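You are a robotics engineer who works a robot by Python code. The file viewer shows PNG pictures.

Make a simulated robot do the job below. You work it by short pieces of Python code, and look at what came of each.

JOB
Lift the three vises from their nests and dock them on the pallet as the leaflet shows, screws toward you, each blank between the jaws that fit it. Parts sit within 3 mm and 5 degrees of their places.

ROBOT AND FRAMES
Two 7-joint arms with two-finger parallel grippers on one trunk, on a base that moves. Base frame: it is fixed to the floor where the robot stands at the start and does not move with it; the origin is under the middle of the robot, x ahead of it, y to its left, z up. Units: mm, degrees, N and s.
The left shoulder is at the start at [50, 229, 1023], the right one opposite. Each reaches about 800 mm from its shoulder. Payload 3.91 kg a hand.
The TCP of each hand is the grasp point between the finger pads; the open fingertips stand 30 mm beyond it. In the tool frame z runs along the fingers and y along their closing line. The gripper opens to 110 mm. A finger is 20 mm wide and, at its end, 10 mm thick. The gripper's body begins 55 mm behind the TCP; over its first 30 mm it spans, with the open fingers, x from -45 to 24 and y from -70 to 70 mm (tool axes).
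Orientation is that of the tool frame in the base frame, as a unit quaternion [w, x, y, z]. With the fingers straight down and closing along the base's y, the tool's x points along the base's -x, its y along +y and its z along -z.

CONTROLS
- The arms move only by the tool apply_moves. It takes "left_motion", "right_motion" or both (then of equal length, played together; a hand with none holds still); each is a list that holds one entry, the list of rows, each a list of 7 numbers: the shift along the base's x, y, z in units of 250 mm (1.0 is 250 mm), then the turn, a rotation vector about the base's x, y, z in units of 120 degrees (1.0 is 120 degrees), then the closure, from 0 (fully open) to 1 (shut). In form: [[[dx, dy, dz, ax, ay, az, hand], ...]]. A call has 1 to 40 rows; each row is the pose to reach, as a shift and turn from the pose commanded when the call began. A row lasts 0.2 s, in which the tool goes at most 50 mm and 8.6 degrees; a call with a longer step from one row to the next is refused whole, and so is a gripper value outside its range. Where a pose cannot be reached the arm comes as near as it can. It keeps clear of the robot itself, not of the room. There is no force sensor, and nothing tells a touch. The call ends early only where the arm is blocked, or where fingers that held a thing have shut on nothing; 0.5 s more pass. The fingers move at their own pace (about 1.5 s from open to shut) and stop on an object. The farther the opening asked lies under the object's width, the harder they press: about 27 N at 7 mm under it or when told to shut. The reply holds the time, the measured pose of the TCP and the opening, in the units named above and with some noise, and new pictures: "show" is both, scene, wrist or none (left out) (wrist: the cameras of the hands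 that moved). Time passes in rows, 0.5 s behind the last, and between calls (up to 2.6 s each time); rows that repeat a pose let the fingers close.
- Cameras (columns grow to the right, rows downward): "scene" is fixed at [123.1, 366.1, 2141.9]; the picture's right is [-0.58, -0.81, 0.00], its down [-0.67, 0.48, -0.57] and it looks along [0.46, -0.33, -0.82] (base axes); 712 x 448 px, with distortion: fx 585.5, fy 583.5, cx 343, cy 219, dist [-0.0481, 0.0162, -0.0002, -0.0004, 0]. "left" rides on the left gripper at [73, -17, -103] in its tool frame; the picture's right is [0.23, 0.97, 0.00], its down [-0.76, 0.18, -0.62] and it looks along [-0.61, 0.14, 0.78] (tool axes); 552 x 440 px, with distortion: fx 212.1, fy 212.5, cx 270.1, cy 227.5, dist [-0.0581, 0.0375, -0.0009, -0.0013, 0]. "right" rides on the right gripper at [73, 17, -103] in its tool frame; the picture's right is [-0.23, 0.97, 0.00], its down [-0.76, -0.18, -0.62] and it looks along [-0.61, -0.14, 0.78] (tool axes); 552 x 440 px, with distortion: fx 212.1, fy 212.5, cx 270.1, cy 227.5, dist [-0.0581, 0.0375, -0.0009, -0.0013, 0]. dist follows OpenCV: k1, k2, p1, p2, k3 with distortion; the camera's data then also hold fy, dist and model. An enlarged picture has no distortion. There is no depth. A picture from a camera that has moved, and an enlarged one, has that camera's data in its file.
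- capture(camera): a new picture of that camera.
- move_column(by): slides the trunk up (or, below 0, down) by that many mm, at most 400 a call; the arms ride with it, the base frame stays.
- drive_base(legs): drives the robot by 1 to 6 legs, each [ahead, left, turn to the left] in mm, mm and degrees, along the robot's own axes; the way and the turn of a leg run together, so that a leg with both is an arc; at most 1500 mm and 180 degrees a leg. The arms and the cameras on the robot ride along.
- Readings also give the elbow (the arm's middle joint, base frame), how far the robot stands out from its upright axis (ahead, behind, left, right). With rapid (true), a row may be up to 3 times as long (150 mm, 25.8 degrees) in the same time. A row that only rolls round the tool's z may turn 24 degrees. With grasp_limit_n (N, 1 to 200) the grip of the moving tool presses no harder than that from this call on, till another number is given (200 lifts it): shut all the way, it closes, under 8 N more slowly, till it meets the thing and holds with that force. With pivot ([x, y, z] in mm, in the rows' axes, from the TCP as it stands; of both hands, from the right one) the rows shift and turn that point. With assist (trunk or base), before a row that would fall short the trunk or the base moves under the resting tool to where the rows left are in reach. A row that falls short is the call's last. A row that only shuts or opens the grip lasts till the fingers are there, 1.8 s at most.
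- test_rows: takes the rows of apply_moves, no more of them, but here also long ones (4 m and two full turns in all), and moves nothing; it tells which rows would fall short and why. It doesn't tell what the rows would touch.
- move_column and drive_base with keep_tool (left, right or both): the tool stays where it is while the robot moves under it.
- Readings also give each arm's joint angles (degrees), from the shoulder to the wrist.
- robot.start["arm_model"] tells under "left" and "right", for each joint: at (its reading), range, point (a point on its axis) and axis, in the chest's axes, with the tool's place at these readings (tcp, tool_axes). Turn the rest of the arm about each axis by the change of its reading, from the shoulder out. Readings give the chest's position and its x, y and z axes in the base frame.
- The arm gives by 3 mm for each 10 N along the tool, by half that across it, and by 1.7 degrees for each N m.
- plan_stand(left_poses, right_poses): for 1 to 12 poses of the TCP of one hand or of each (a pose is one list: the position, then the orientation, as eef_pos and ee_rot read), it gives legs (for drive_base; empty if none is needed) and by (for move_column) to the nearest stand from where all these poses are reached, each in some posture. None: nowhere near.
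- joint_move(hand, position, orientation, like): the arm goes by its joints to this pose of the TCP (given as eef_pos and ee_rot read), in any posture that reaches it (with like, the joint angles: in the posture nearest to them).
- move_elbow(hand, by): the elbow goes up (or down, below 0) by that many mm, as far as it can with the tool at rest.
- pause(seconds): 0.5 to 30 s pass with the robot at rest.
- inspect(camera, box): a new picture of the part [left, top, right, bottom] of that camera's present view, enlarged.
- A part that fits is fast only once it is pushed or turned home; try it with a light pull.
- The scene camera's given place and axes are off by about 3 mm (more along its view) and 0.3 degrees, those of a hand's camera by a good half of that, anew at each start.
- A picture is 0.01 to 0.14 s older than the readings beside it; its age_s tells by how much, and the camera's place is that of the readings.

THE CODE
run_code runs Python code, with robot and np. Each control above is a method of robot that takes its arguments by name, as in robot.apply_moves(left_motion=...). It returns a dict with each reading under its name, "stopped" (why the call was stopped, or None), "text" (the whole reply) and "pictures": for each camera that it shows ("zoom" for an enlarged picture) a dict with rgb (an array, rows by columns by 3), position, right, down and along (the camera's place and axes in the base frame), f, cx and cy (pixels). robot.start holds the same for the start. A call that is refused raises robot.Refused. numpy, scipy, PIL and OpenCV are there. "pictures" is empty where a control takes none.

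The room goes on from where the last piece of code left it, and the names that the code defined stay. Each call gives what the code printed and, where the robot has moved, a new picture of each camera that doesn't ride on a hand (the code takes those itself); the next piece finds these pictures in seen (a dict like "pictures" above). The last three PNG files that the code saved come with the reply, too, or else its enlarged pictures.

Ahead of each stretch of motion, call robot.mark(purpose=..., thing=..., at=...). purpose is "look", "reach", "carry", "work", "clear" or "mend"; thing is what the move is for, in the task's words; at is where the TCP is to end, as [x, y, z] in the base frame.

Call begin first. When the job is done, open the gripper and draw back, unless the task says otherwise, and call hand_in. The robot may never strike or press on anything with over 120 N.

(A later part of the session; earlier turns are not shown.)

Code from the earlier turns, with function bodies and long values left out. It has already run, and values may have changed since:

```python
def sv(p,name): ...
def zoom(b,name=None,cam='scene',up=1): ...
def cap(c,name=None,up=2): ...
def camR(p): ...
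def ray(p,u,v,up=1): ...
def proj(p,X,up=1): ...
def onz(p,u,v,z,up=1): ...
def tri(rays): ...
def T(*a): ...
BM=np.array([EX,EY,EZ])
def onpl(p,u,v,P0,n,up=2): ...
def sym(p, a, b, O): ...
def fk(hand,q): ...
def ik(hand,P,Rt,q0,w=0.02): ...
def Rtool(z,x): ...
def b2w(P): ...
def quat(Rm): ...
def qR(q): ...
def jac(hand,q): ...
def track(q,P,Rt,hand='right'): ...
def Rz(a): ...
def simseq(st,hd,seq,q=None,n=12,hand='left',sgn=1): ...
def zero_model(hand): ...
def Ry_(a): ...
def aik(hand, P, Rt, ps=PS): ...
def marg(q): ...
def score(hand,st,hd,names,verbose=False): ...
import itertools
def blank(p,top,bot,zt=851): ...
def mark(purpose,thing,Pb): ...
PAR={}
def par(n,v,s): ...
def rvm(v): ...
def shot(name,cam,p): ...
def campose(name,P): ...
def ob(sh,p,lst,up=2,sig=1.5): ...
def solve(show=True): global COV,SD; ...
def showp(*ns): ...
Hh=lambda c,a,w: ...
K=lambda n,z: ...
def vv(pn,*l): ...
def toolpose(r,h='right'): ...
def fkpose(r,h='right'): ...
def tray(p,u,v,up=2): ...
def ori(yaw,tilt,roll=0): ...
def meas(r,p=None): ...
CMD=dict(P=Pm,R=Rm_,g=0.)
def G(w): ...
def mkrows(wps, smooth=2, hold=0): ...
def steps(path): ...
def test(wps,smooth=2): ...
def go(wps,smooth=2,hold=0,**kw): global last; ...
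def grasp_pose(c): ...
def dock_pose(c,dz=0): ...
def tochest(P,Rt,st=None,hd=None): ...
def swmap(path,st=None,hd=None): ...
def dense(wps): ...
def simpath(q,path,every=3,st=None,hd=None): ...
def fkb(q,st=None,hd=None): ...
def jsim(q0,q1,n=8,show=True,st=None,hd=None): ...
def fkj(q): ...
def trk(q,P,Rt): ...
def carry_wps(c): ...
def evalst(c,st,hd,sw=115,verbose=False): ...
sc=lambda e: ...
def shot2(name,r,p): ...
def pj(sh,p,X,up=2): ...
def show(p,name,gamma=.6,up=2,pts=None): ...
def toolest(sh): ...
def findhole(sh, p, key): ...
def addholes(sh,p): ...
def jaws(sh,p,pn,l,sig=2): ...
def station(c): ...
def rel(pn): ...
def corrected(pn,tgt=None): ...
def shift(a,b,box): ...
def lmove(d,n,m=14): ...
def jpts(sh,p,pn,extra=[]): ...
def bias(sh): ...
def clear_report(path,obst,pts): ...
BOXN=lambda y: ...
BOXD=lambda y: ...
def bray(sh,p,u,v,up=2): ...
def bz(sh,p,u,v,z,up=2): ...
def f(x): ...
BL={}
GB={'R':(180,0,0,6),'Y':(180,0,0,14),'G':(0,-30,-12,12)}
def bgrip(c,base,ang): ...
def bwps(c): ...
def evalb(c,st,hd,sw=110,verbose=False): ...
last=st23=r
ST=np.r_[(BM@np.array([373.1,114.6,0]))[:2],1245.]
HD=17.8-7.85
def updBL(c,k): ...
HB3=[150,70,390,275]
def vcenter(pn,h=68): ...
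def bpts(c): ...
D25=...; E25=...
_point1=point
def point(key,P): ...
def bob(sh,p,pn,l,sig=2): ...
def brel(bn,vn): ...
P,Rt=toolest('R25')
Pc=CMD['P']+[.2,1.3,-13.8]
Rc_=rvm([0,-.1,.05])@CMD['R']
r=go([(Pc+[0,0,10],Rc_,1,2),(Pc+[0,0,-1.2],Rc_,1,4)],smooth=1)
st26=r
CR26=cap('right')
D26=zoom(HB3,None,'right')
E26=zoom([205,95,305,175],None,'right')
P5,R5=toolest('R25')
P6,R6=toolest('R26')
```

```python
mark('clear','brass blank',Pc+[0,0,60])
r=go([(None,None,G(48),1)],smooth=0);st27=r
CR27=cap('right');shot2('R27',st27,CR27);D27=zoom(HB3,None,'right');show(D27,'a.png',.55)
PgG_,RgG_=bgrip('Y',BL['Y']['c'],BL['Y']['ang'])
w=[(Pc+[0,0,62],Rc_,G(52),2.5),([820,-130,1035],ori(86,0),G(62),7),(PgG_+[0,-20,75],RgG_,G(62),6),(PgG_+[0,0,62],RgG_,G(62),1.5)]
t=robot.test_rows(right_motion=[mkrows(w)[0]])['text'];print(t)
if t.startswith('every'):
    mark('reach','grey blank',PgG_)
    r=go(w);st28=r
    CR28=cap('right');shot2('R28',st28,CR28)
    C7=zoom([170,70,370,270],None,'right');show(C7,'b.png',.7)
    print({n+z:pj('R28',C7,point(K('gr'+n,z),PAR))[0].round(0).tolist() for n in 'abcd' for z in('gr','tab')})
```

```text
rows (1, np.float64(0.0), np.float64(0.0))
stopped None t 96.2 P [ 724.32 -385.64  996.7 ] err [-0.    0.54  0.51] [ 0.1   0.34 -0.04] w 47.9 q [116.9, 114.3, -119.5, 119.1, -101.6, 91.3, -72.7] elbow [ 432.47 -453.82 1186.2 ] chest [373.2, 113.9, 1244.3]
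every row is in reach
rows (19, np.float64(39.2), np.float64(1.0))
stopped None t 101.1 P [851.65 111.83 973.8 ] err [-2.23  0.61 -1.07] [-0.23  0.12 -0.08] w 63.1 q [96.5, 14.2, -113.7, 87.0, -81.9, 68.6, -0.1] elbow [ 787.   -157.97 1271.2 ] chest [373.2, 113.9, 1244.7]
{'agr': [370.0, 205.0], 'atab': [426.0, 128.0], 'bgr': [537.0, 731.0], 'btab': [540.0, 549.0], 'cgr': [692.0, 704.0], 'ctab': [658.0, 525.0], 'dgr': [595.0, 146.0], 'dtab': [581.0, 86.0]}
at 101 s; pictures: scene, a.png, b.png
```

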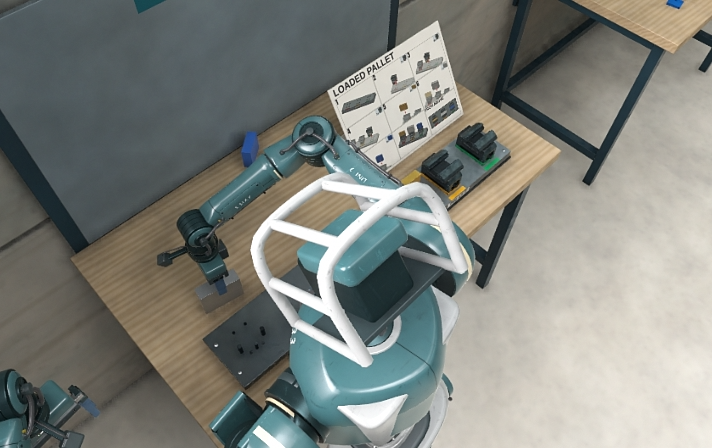

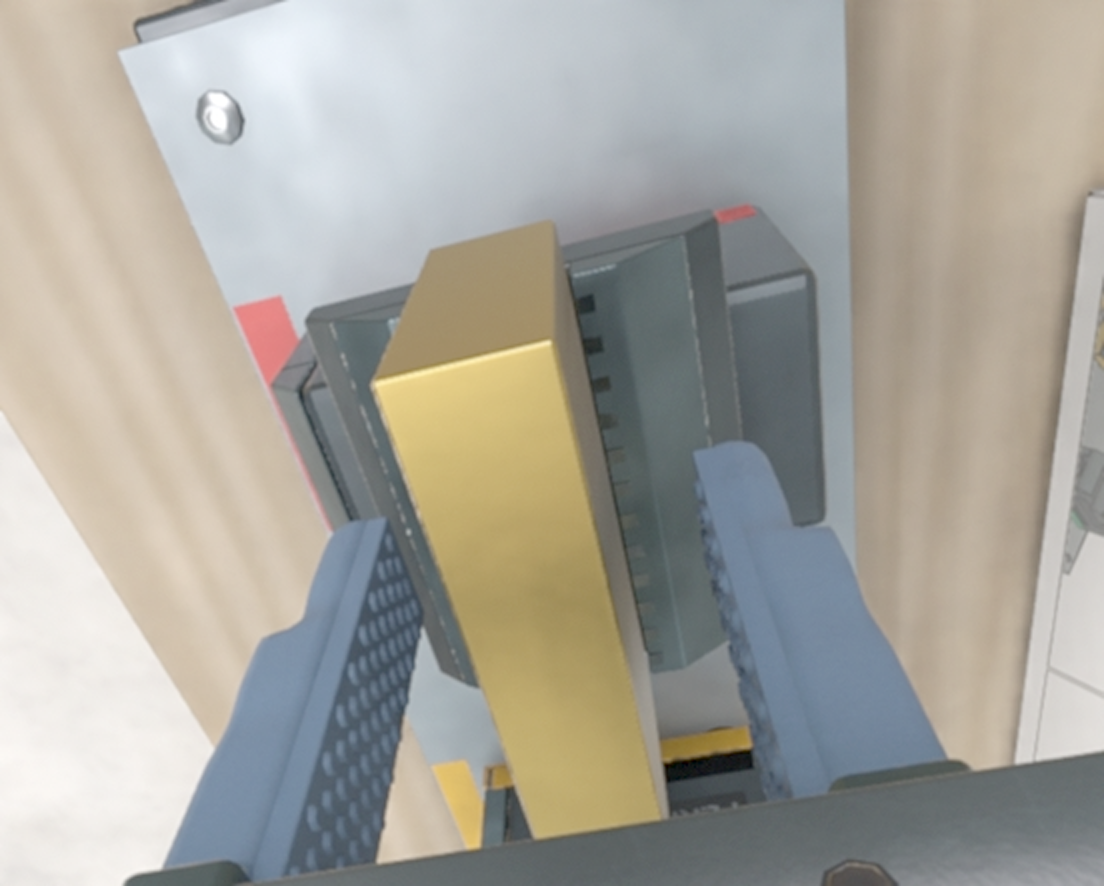

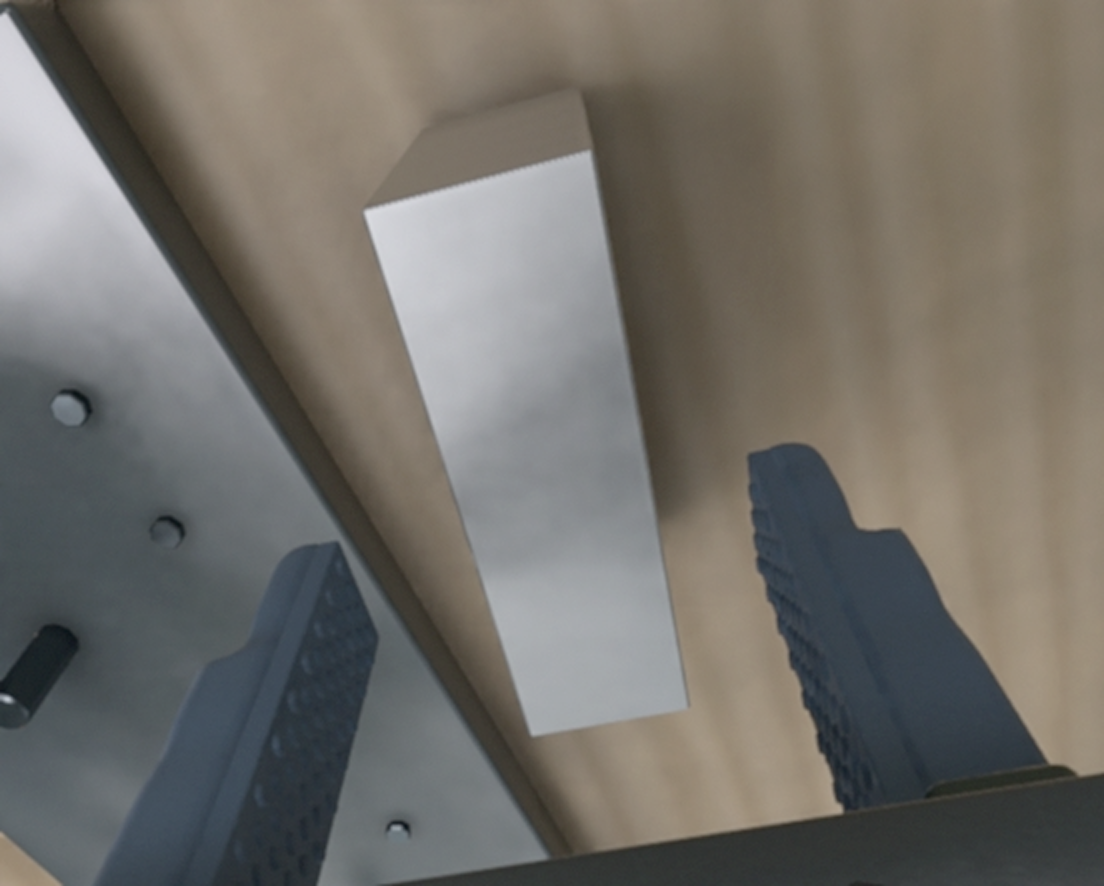

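```python
ob('R28',C7,[(K('gra','gr'),362,210),(K('grb','gr'),531,737),(K('grc','gr'),690,708),(K('grd','gr'),592,149),(K('gra','tab'),421,132),(K('grd','tab'),578,88)],sig=2)
solve();updBL('Y','gr');b=bias('R28')
Pg,Rg=bgrip('Y',BL['Y']['c'],BL['Y']['ang']);Pg=Pg-.7*b
mark('reach','grey blank',Pg)
r=go([(Pg+[0,0,12],Rg,G(58),2),(Pg,Rg,G(54),2),(Pg,Rg,G(54),1),(Pg,Rg,1,1)],smooth=1);st29=r
D29=zoom(HB3,None,'right')
Pd,Rd=bgrip('Y',vcenter('hY16'),-90+PAR['hY16'][5]);Pd=Pd+[.5,.3,.5];Rd=rvm([0,-.2,0])@Rd
w=[(Pg+[0,0,18],Rg,1,1.5),(Pg+[-2,-30,75],Rg,1,2),([825,-200,1040],Rd,1,7.5),([800,-465,1048],Rd,1,7),(Pd+[6,0,32],Rd,1,3),(Pd+[0,0,14],Rd,1,2.5)]
BRASS=([714,-433,949],[734,-343,1004])
clear_report(mkrows(w)[1],[BRASS,BOXD(-387.5),BOXD(-537.5)],bpts('Y'))
t=robot.test_rows(right_motion=[mkrows(w)[0]])['text'];print(t)
if t.startswith('every') and 31<r['right_width']<36:
    mark('carry','grey blank',Pd)
    r=go(w);st30=r
    CR30=cap('right');shot2('R30',st30,CR30)
    D30=zoom(HB3,None,'right');show(D30,'a.png',.55);print(shift(D29,D30,(170,150,330,330)))
    E30=zoom([205,90,315,175],None,'right');show(E30,'b.png',.55);print(jpts('R30',E30,'hY16',[('j2',1,1),('jt',1,1)]).round(0).tolist())
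    Z30=zoom([385,120,495,205],'c.png','scene',2)
```

```text
rms 0.59
  out S ('v', 'hR7', 'j0', 1, -1) [ 3.19 -1.08]
  out S ('v', 'hR7', 'j1', 1, -1) [ 3.25 -1.49]
  out S ('v', 'hR10', 'j0', 1, -1) [ 3.6  -0.92]
Y {'c': array([853.85, 111.14, 850.77]), 'ang': np.float64(-100.1029409050409), 'L': np.float64(102.04494690290404), 'T': np.float64(33.06736945474172), 'H': 76.98108463274298}
bias [-0.79  0.16 -1.11] [-0.15  0.12 -0.02]
rows (7, np.float64(24.2), np.float64(0.0))
stopped None t 103.3 P [854.33 111.46 912.6 ] err [-0.07  0.43 -1.92] [-0.29  0.21  0.15] w 33.8 q [89.9, 12.1, -116.7, 82.5, -86.3, 63.8, -0.5] elbow [ 786.18 -149.98 1235.4 ] chest [373.1, 113.9, 1244.7]
clear [410, 409, 401, 386, 360, 324, 287, 250, 213, 176, 140, 105, 70, 41, 33, 31, 30, 29, 27, 26, 25, 23, 17, 10, 7, 6]
every row is in reach
rows (26, np.float64(38.2), np.float64(1.3))
stopped None t 109.4 P [ 723.01 -537.18 1025.8 ] err [-0.55 -0.45 -1.5 ] [-0.01  0.04 -0.16] w 33.8 q [120.2, 114.5, -110.6, 91.4, -102.1, 97.2, -101.6] elbow [ 431.39 -455.79 1182.4 ] chest [374.1, 113.5, 1245.3]
[-0.11 -0.69  0.93]
[[862.0, 258.0], [996.0, 1138.0], [772.0, 280.0], [926.0, 1151.0], [765.0, 265.0], [916.0, 1113.0], [702.0, 281.0], [867.0, 1120.0], [304.0, 401.0], [561.0, 1223.0], [220.0, 423.0], [495.0, 1237.0], [107.0, 435.0], [398.0, 1217.0], [66.0, 415.0], [352.0, 1166.0], [996.0, 205.0], [1054.0, 157.0]]
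at 109 s; pictures: scene, a.png, b.png, c.png
```

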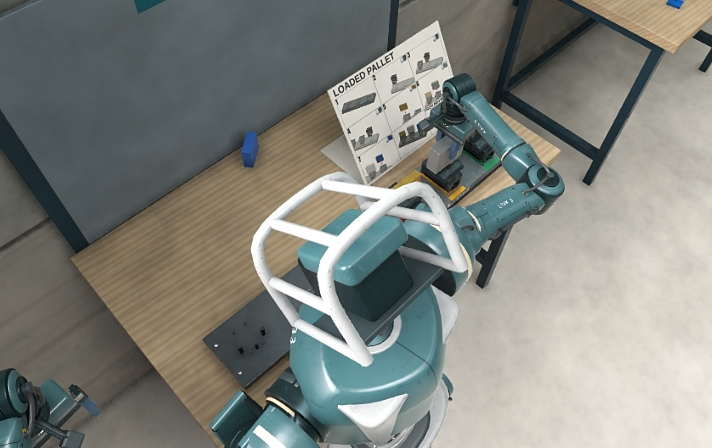

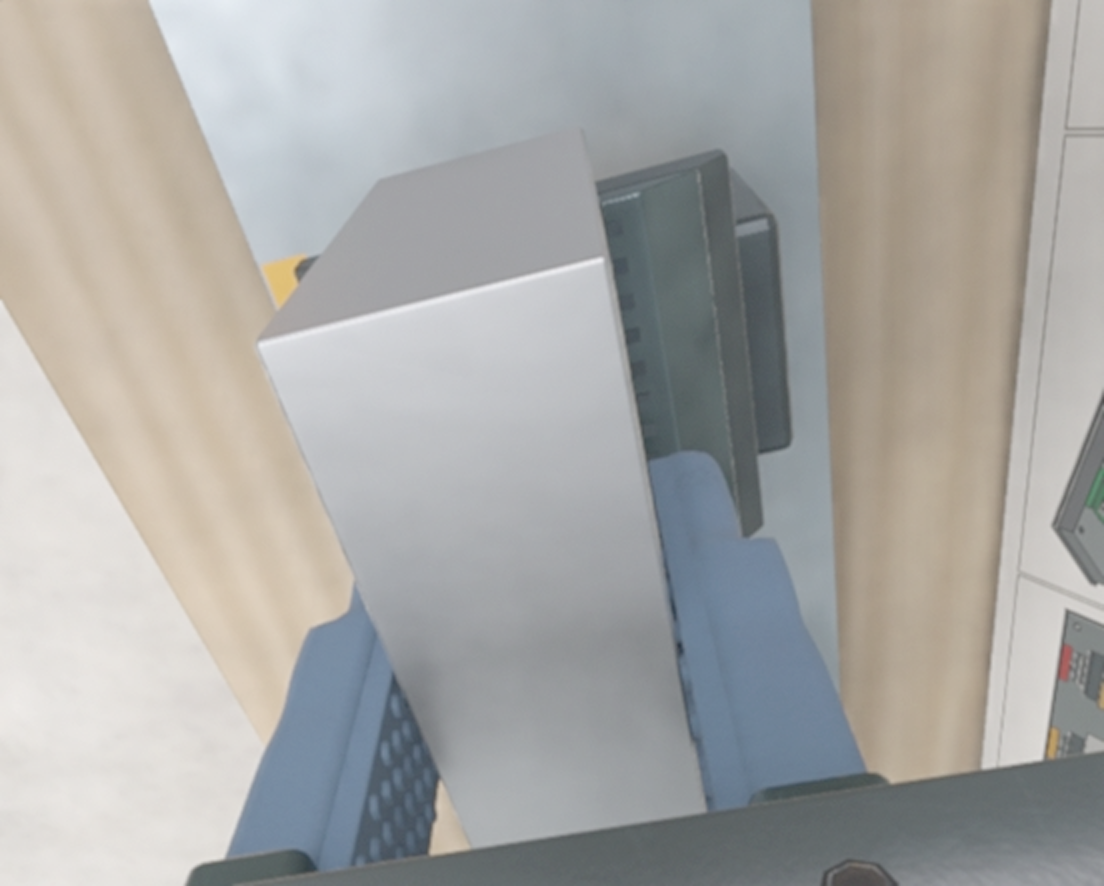

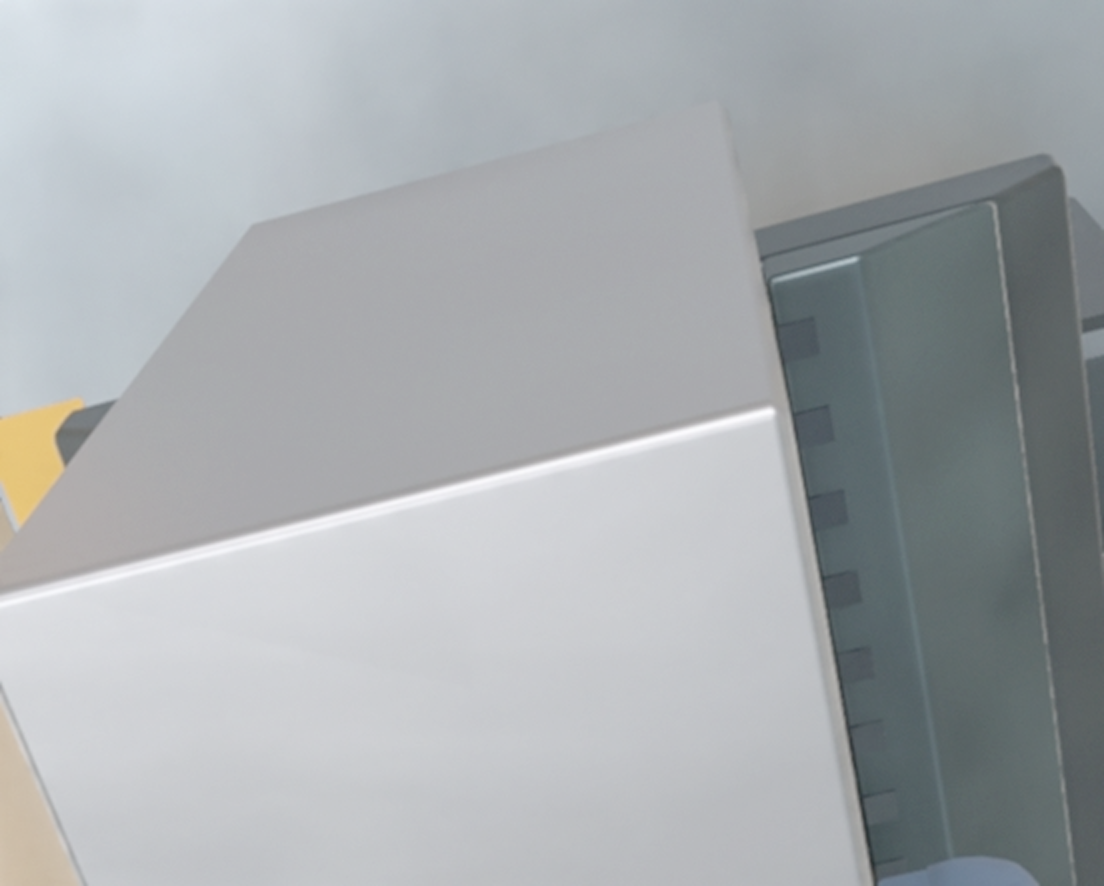

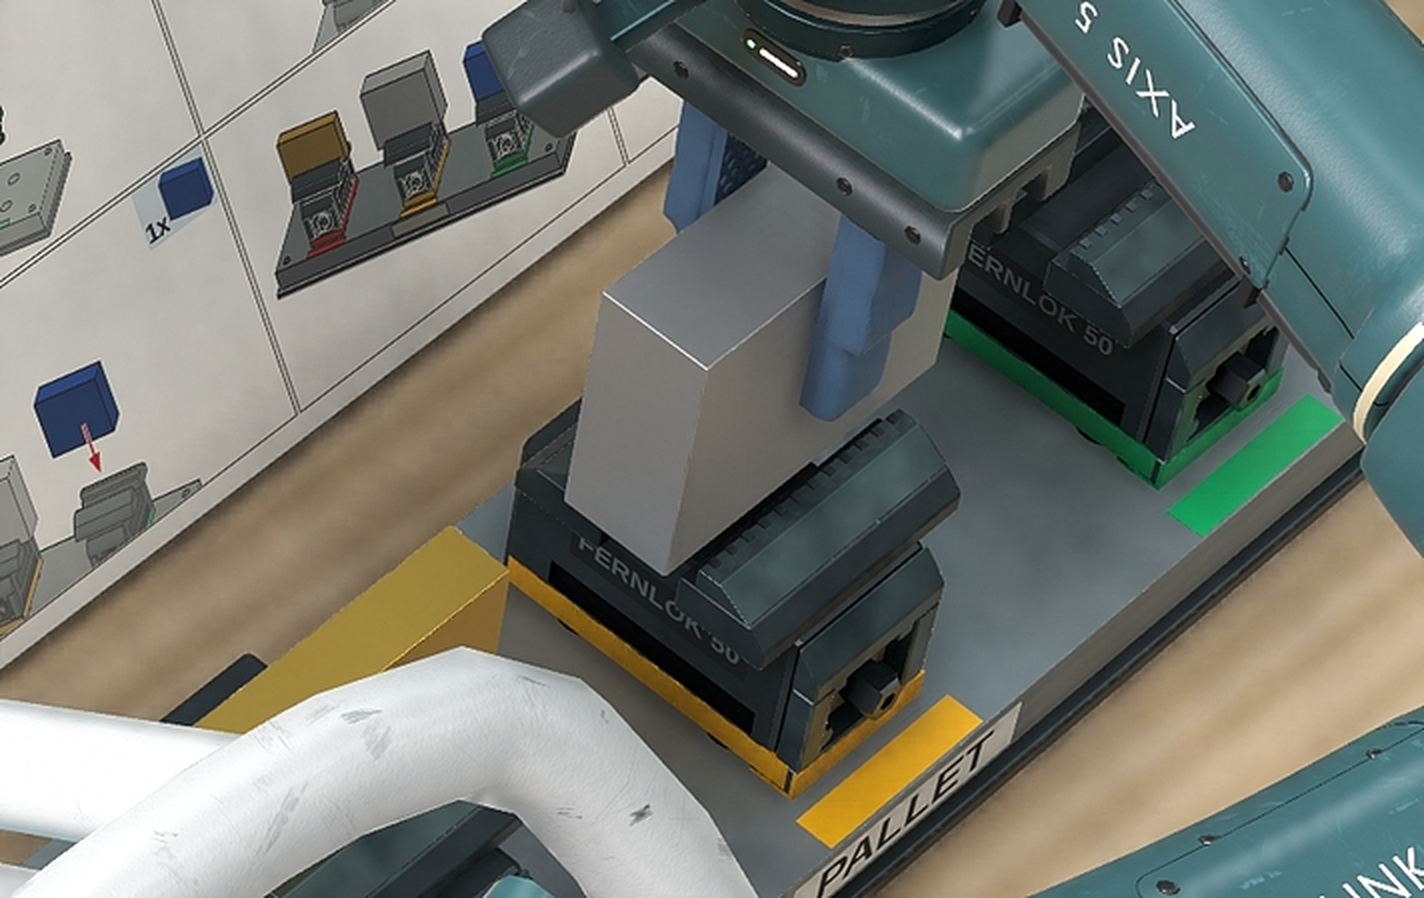

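```python
par('dimY',[BL['Y']['T'],BL['Y']['L'],BL['Y']['H']],[.3,.3,.3]);par('bY30',[723,-537,963,0,0,0],[10,10,10,.5,.5,.5])
bob('R30',E30,'bY30',[(-1,1,0,252,225),(1,1,0,721,99),(1,1,1,782,403)],sig=4)
bob('R30',D30,'bY30',[(-1,1,1,256,343),(-1,-30.,1,473,848),(1,-30.,1,707,812)])
bob('S',Z30,'bY30',[(-1,1,1,707,371),(1,1,1,602,292),(1,1,0,564,499),(-1,1,0,667,577),(-1,-1,0,935,361)])
ob('R30',E30,vv('hY16',(('j0',1,1),770,281),(('j1',1,1),860,257),(('j2',1,1),995,202),(('jt',1,1),1050,152),(('jt',1,-1),68,413))+[(('pf','Y','mi',1),81,397)],sig=4)
solve();showp('dimY','bY30');bias('R30');d=brel('bY30','hY16');P,Rt=toolest('R30');print('in hand',Rt.T@(PAR['bY30'][:3]-P))
```

```text
rms 0.59
  out S ('v', 'hR7', 'j0', 1, -1) [ 3.21 -1.09]
  out S ('v', 'hR7', 'j1', 1, -1) [ 3.27 -1.5 ]
  out S ('v', 'hR10', 'j0', 1, -1) [ 3.62 -0.93]
dimY [ 33.34 102.17  77.03] +- [0.19 0.28 0.28]
bY30 [ 722.88 -537.21  963.38    0.19   -0.11   -0.09] +- [0.34 0.36 0.53 0.15 0.16 0.15]
bias [-0.91 -0.83 -1.45] [-0.1   0.1  -0.14]
rel bY30 [-0.06 -0.27 13.48  0.19 -0.11 -0.14]
in hand [ 0.46  0.13 62.46]
at 109 s; pictures: none, as the robot has not moved
```

```python
Pc=CMD['P']-d[:3];Rc_=CMD['R']
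mark('carry','grey blank',Pc)
r=go([(Pc+[0,0,10],Rc_,1,1.5),(Pc+[0,0,-1.2],Rc_,1,4.5)],smooth=1);st31=r
Z31=zoom([385,120,495,205],'c.png','scene',2);s=shift(Z30,Z31,(290,135,380,215));print(s,pj('S',Z30,[723,-486,1027],1)-pj('S',Z30,[723,-486,1040.5],1))
D31=zoom(HB3,None,'right');show(D31,'a.png',.55)
RES={}
for x,y,z,hd in itertools.product((385,400,415,430,445),(-60,-30,0,30,60),(1245,),(10,15,20,25,30,35)):
    if np.hypot(603-x,270-y)>=312: RES[(x,y,z,hd)]=evalb('G',(x,y,z),hd,105) or -9
for k in sorted(RES,key=lambda k:-RES[k])[:14]: print(k,RES[k],round(np.hypot(603-k[0],270-k[1])))
```

```text
rows (7, np.float64(2.5), np.float64(0.0))
stopped None t 111.1 P [ 722.07 -537.36 1014.1 ] err [-1.53 -0.9   1.48] [-0.09  0.12 -0.16] w 33.8 q [119.5, 114.4, -112.7, 91.0, -101.9, 94.6, -101.4] elbow [ 433.95 -456.24 1184.7 ] chest [374.0, 113.5, 1245.3]
[-4.83 18.84  0.83] [[-3.59 18.79]]
(400, 30, 1245, 25) 10 314
(385, 30, 1245, 30) 8 324
(400, 0, 1245, 25) 8 338
(415, 0, 1245, 20) 8 329
(415, 0, 1245, 25) 7 329
(430, 0, 1245, 15) 7 321
(430, 0, 1245, 20) 7 321
(445, 0, 1245, 10) 7 313
(445, 0, 1245, 15) 7 313
(445, 0, 1245, 20) 7 313
(385, 0, 1245, 30) 6 347
(400, -30, 1245, 25) 6 362
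(400, 30, 1245, 30) 6 314
(415, -30, 1245, 20) 6 354
at 111 s; pictures: scene, c.png, a.png
```

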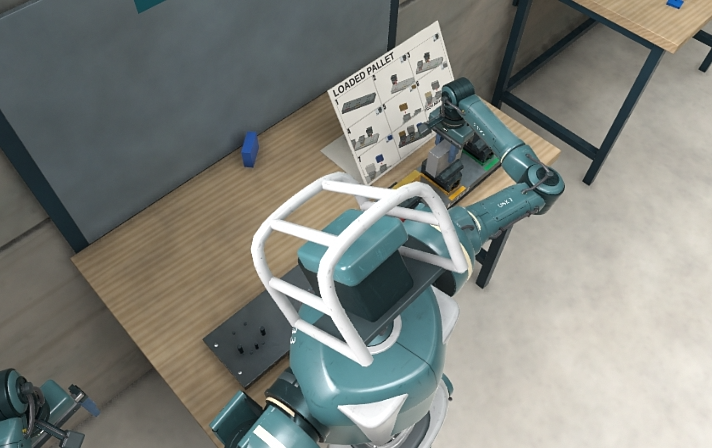

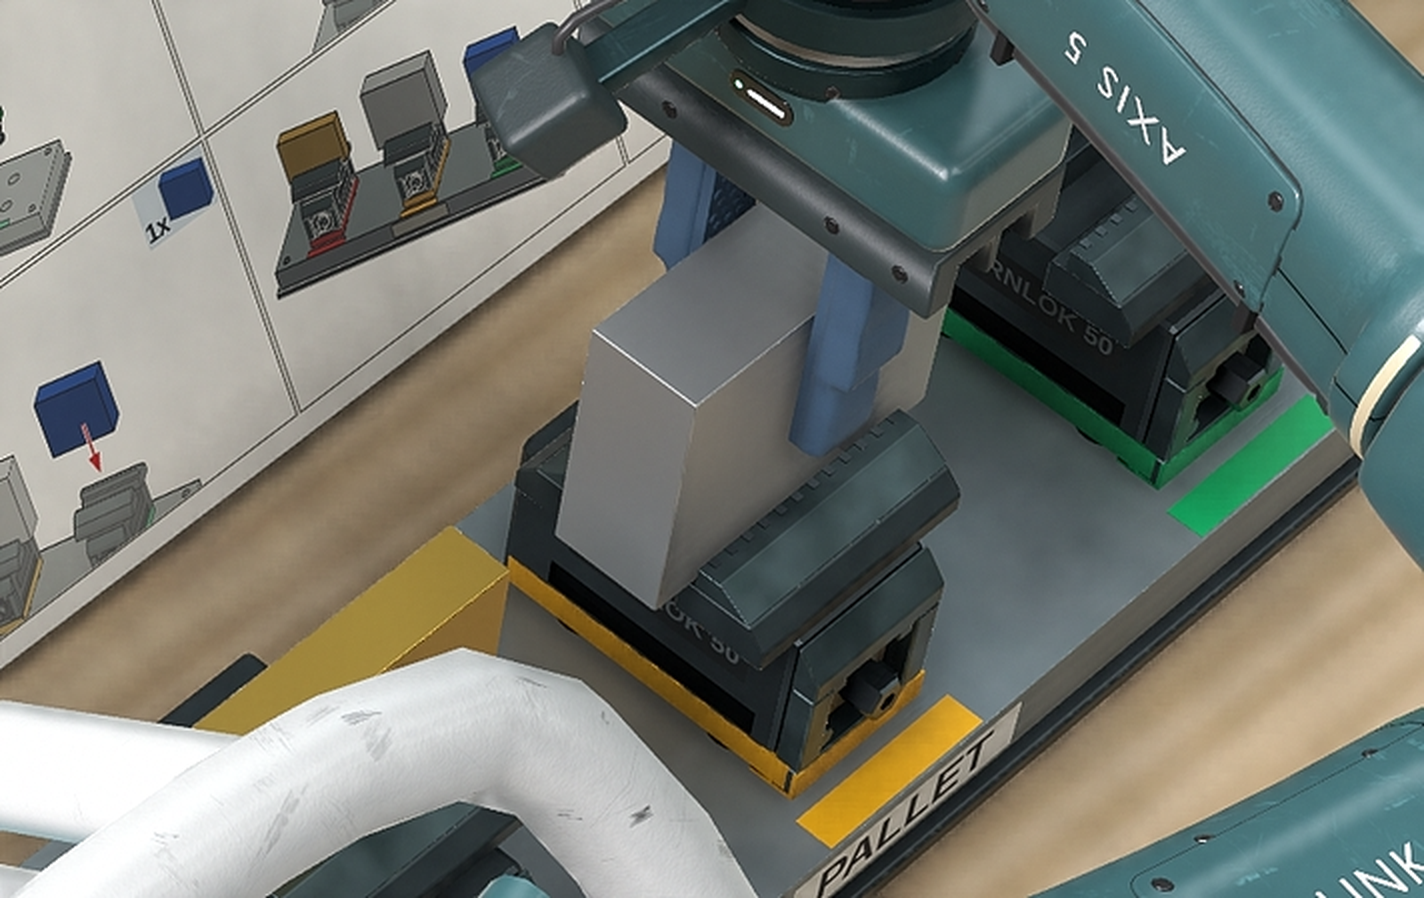

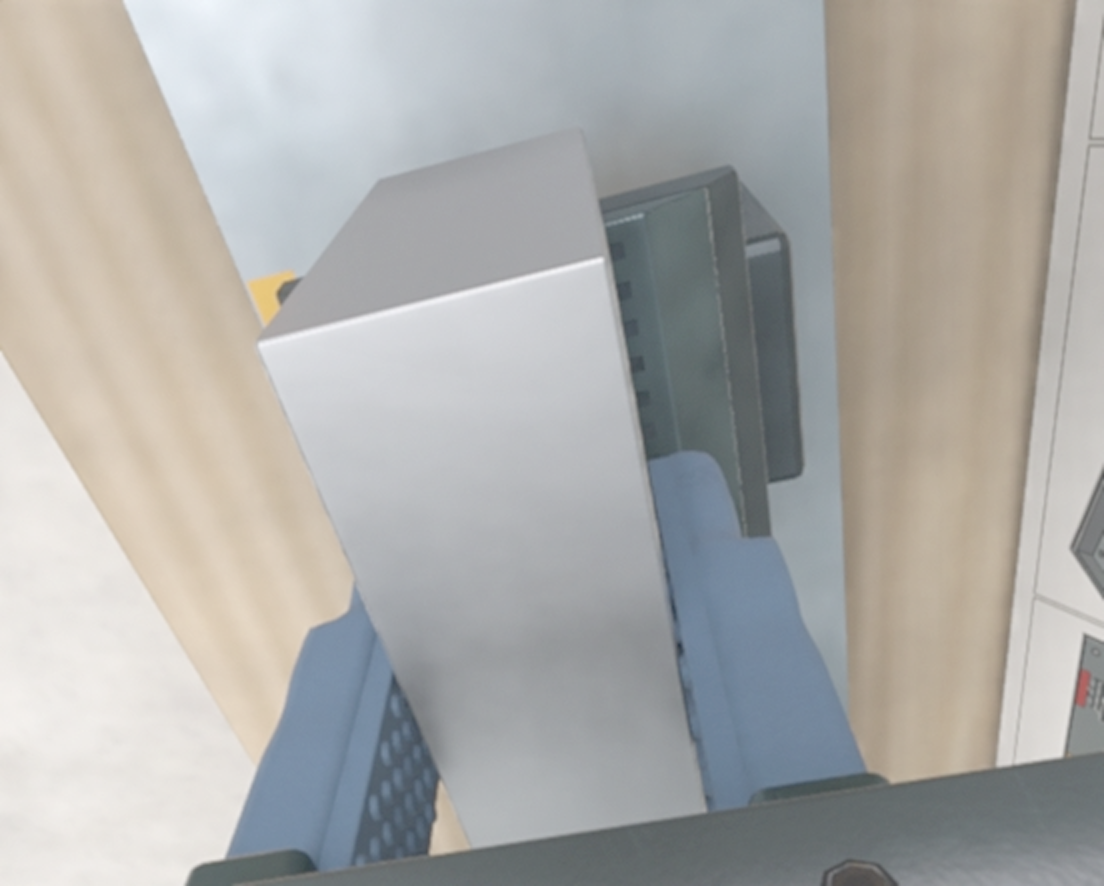

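```python
mark('clear','grey blank',Pc+[0,0,70])
r=go([(None,None,G(58),1)],smooth=0);st32=r
Z32=zoom([385,120,495,205],'c.png','scene',2);print(shift(Z31,Z32,(285,150,375,230)))
NST=np.array([405,15,1245.]);NHD=24.;print(evalb('G',NST,NHD,105))
PgL,RgL=bgrip('G',BL['G']['c'],BL['G']['ang']);PpreL=PgL-62*RgL[:,2]
pc,rc=tochest([1020,-180,1010],RgL,NST,NHD);Pint=Rz(HD)@pc+ST;Rint=Rz(HD)@rc;print(PgL,PpreL,Pint)
w=[(Pc+[0,0,72],ori(88,0),G(58),3),([790,-430,1080],ori(30,-8),G(56),7),([860,-330,1050],ori(-25,-20),G(52),7),(Pint,Rint,G(50),5)]
test(w);q=simpath(last['right_joint angles'],mkrows(w)[1],4)
def handpts(wd):
    o=wd/2
    return np.array([[x,s*y,z] for x in(-10,10) for s in(-1,1) for y,z in((o+10,30),(o+16,0),(o+22,-55))]+[[x,y,z] for x in(-24,24) for y in(-68,68) for z in(-55,-105)]+[[-45,y,z] for y in(-20,20) for z in(-55,-95)]+[[83+a,19+b,-115+c] for a in(-22,22) for b in(-20,20) for c in(-22,22)],float)
HP=handpts(50)
for P,R_,_ in mkrows(w)[1][2::3]: V=HP@R_.T+P;print(V.min(0).round(0),V.max(0).round(0))
V=HP@RgL.T+PgL;print('at blue',V.min(0),V.max(0))
d=Rz(-(HD+NHD)/2)@(NST-ST);print(d,NHD-HD)
```

```text
rows (1, np.float64(0.0), np.float64(0.0))
stopped None t 112.7 P [ 722.7  -537.24 1013.4 ] err [-0.91 -0.78  0.78] [-0.17  0.05 -0.16] w 57.7 q [121.3, 114.8, -113.5, 91.0, -102.8, 95.4, -101.7] elbow [ 434.85 -457.78 1176.9 ] chest [373.6, 114.0, 1245.5]
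[-0.26  0.19  0.92]
9
[1159.77 -216.71  901.84] [1139.92 -192.89  955.54] [ 934.52 -275.9  1010.  ]
(24, np.float64(24.4), np.float64(8.4)) every row is in reach
4 [ 726. -532. 1079.] [ 122.  112. -104.   91. -101.  106.  -97.] 0.0 elz 1188
8 [ 762. -476. 1082.] [ 126.  109. -109.   97.  -96.  103.  -55.] 0.0 elz 1190
12 [ 800. -416. 1076.] [ 127.  106. -115.  105.  -95.   93.  -11.] 0.0 elz 1198
16 [ 840. -359. 1059.] [ 126.   98. -123.  114. -104.   81.   36.] 0.0 elz 1219
20 [ 890. -308. 1034.] [ 119.   78. -130.  112. -113.   76.   88.] 0.0 elz 1273
24 [ 935. -276. 1010.] [ 110.   58. -130.   99. -111.   79.  119.] 0.2 elz 1293
[ 655. -582. 1031.] [ 792. -431. 1198.]
[ 668. -558. 1053.] [ 813. -409. 1226.]
[ 697. -531. 1050.] [ 864. -390. 1229.]
[ 736. -493. 1044.] [ 896. -347. 1229.]
[ 762. -440. 1030.] [ 908. -301. 1223.]
[ 780. -394. 1017.] [ 923. -244. 1214.]
[ 810. -362.  994.] [ 955. -201. 1196.]
[ 841. -333.  979.] [ 993. -180. 1181.]
at blue [1060.61 -275.81  870.86] [1207.7  -116.88 1072.99]
[  5.   -51.26   0.  ] 14.049999999999999
at 113 s; pictures: scene, c.png
```

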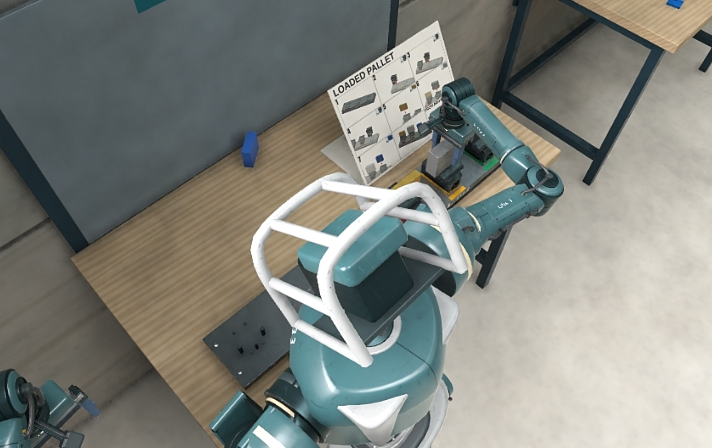

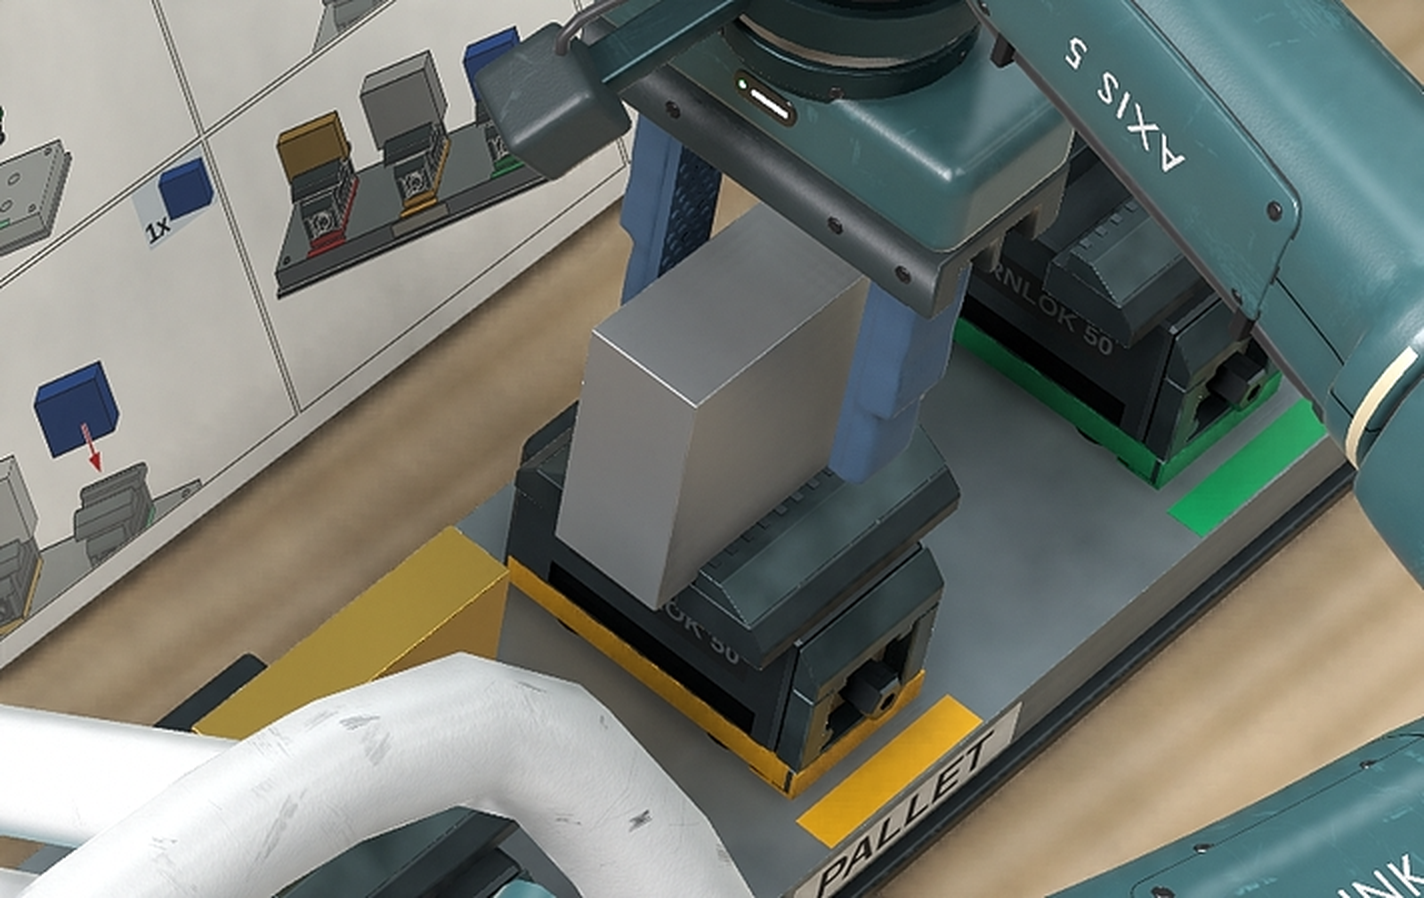

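```python
mark('reach','blue blank',PgL)
r=go(w)
if not r['stopped']:
    r=robot.drive_base(legs=[[5,-51,14]]);last=st33=r;print(r['text'])
    CR33=cap('right','cr.png');shot2('R33',st33,CR33)
    Pm,Rm_=meas(st33,CR33);CMD.update(P=Pm,R=Rm_);print(Pm)
    ST=np.r_[(BM@np.r_[(np.array(r['chest position'][:2])+r['robot x, y, heading'][:2])/2,0])[:2],1245];HD=np.degrees(np.arctan2(r['chest axes'][0][1],r['chest axes'][0][0]))-7.85;print(ST,HD)
    test([(PpreL,RgL,G(50),4),(PgL,RgL,G(50),2)]+[(a,b,c,max(1,n//2)) for a,b,c,n in bwps('G')[1:]],0)
```

```text
rows (24, np.float64(24.4), np.float64(8.4))
stopped None t 118.0 P [ 934.01 -277.06 1009.5 ] err [-0.51 -1.16 -0.5 ] [ 0.24 -0.04 -0.25] w 52.2 q [100.2, 61.4, -115.9, 99.4, -115.7, 84.7, 116.7] elbow [ 681.51 -391.55 1266.1 ] chest [373.7, 113.2, 1244.3]
clock: 121.2
left_eef_pos: [522.6, 587.1, 1226.4]
left_ee_rot: [0.0, -0.204, 0.979, 0.0]
left_width: 109.9
left_joint angles: [137.3, 83.0, -106.3, 114.4, -71.1, 115.3, -145.0]
left_elbow: [254.7, 622.3, 1281.3]
right_eef_pos: [995.6, -105.1, 1010.6]
right_ee_rot: [0.109, 0.873, -0.414, 0.234]
right_width: 52.2
right_joint angles: [100.2, 61.4, -115.9, 99.7, -115.8, 84.7, 116.7]
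right_elbow: [775.6, -273.5, 1265.8]
trunk travel left (down, up): [-464.0, 39.0]
robot x, y, heading: [381.2, 94.5, 23.5]
stands out: [532.0, 295.0, 596.0, 562.0]
chest position: [384.4, 96.3, 1245.2]
chest axes: [[0.9166, 0.3999, 0.0], [-0.3999, 0.9166, 0.0], [0.0, 0.0, 1.0]]
stopped in leg 1: the robot was blocked (the scanner: something stands in the base's way); the commanded pose is now the measured one
[ 972.23 -240.22 1010.39]
[ 392.24   42.22 1245.  ] 15.720982634079823
(21, np.float64(97.7), np.float64(7.5)) right hand would fall short: row 6 (row 6: the arm is stretched; short by 23.0 mm and 0.0 degrees; another posture of the arm reaches the last pose; with assist the robot looks for a place from which the rows are in reach)
at 121 s; pictures: scene, cr.png
```

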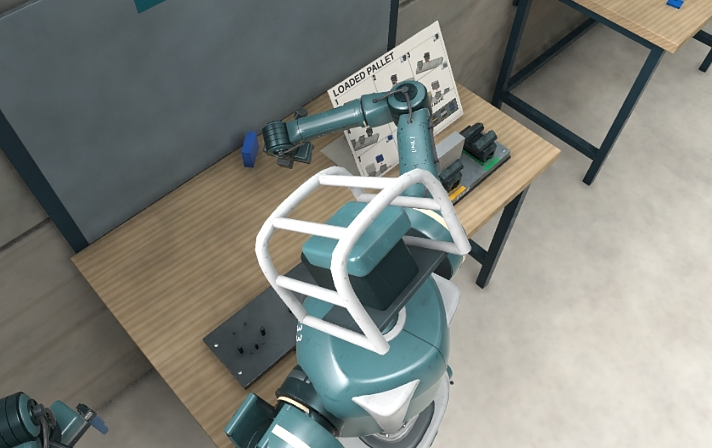

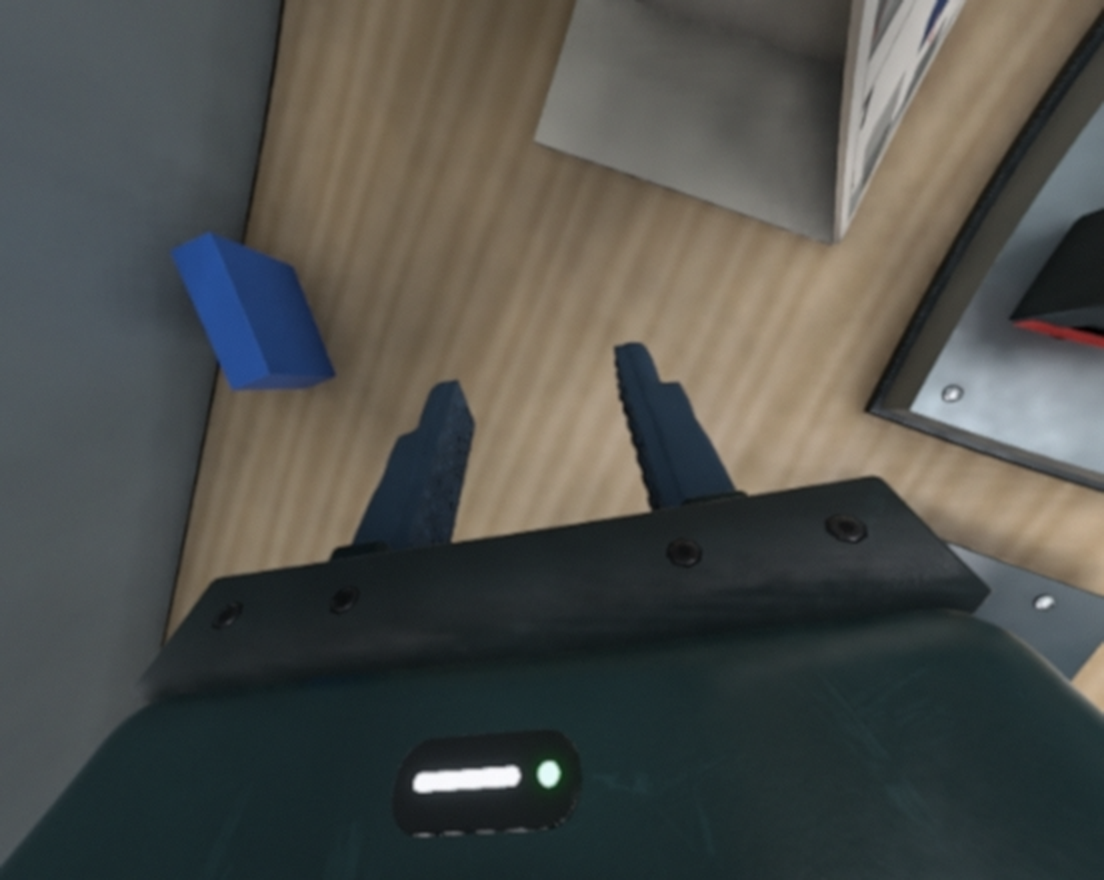

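```python
GB['G']=(0,-32,-12,12);PgL,RgL=bgrip('G',BL['G']['c'],BL['G']['ang']);Pup=PgL+[0,0,130]
w=[(Pup+[-25,0,-2],RgL,G(52),4),(Pup,RgL,G(52),2)]
q=simpath(last['right_joint angles'],mkrows(w)[1],4)
t=robot.test_rows(right_motion=[mkrows(w)[0]])['text'];print(t)
if t.startswith('every'):
    mark('reach','blue blank',PgL)
    r=go(w);st34=r
    CR34=cap('right','cr.png');shot2('R34',st34,CR34)
    uv=proj(CR34,[b2w(np.r_[PAR['pl_bl'+n],z]) for n in 'abcd' for z in(850,914)]);bx=[int(uv[:,0].min()-15),int(uv[:,1].min()-15),int(uv[:,0].max()+15),int(uv[:,1].max()+15)];print(bx)
    C8=zoom(bx,None,'right');show(C8,'a.png',.6)
    print({n+z:pj('R34',C8,point(K('bl'+n,z),PAR))[0].round(0).tolist() for n in 'abcd' for z in('bl','tab')})
    CL34=cap('left','cl.png')
```

```text
4 [1094. -223. 1025.] [  96.   44. -113.   66. -110.   75.   96.] 0.0 elz 1262
8 [1160. -217. 1032.] [  91.   29. -110.   34. -105.   70.   77.] 0.2 elz 1241
every row is in reach
rows (8, np.float64(41.3), np.float64(2.1))
stopped None t 123.2 P [1159.98 -217.37 1030.7 ] err [ 0.22 -0.66 -1.14] [0.17 0.19 0.03] w 52.2 q [90.0, 29.0, -107.6, 33.7, -106.7, 71.0, 77.4] elbow [ 810.47 -218.34 1237.7 ] chest [384.4, 96.3, 1245.2]
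[247, 144, 313, 248]
{'abl': [707.0, 741.0], 'atab': [702.0, 686.0], 'bbl': [599.0, 142.0], 'btab': [616.0, 214.0], 'cbl': [398.0, 184.0], 'ctab': [457.0, 246.0], 'dbl': [513.0, 774.0], 'dtab': [547.0, 713.0]}
at 123 s; pictures: scene, cr.png, a.png, cl.png
```

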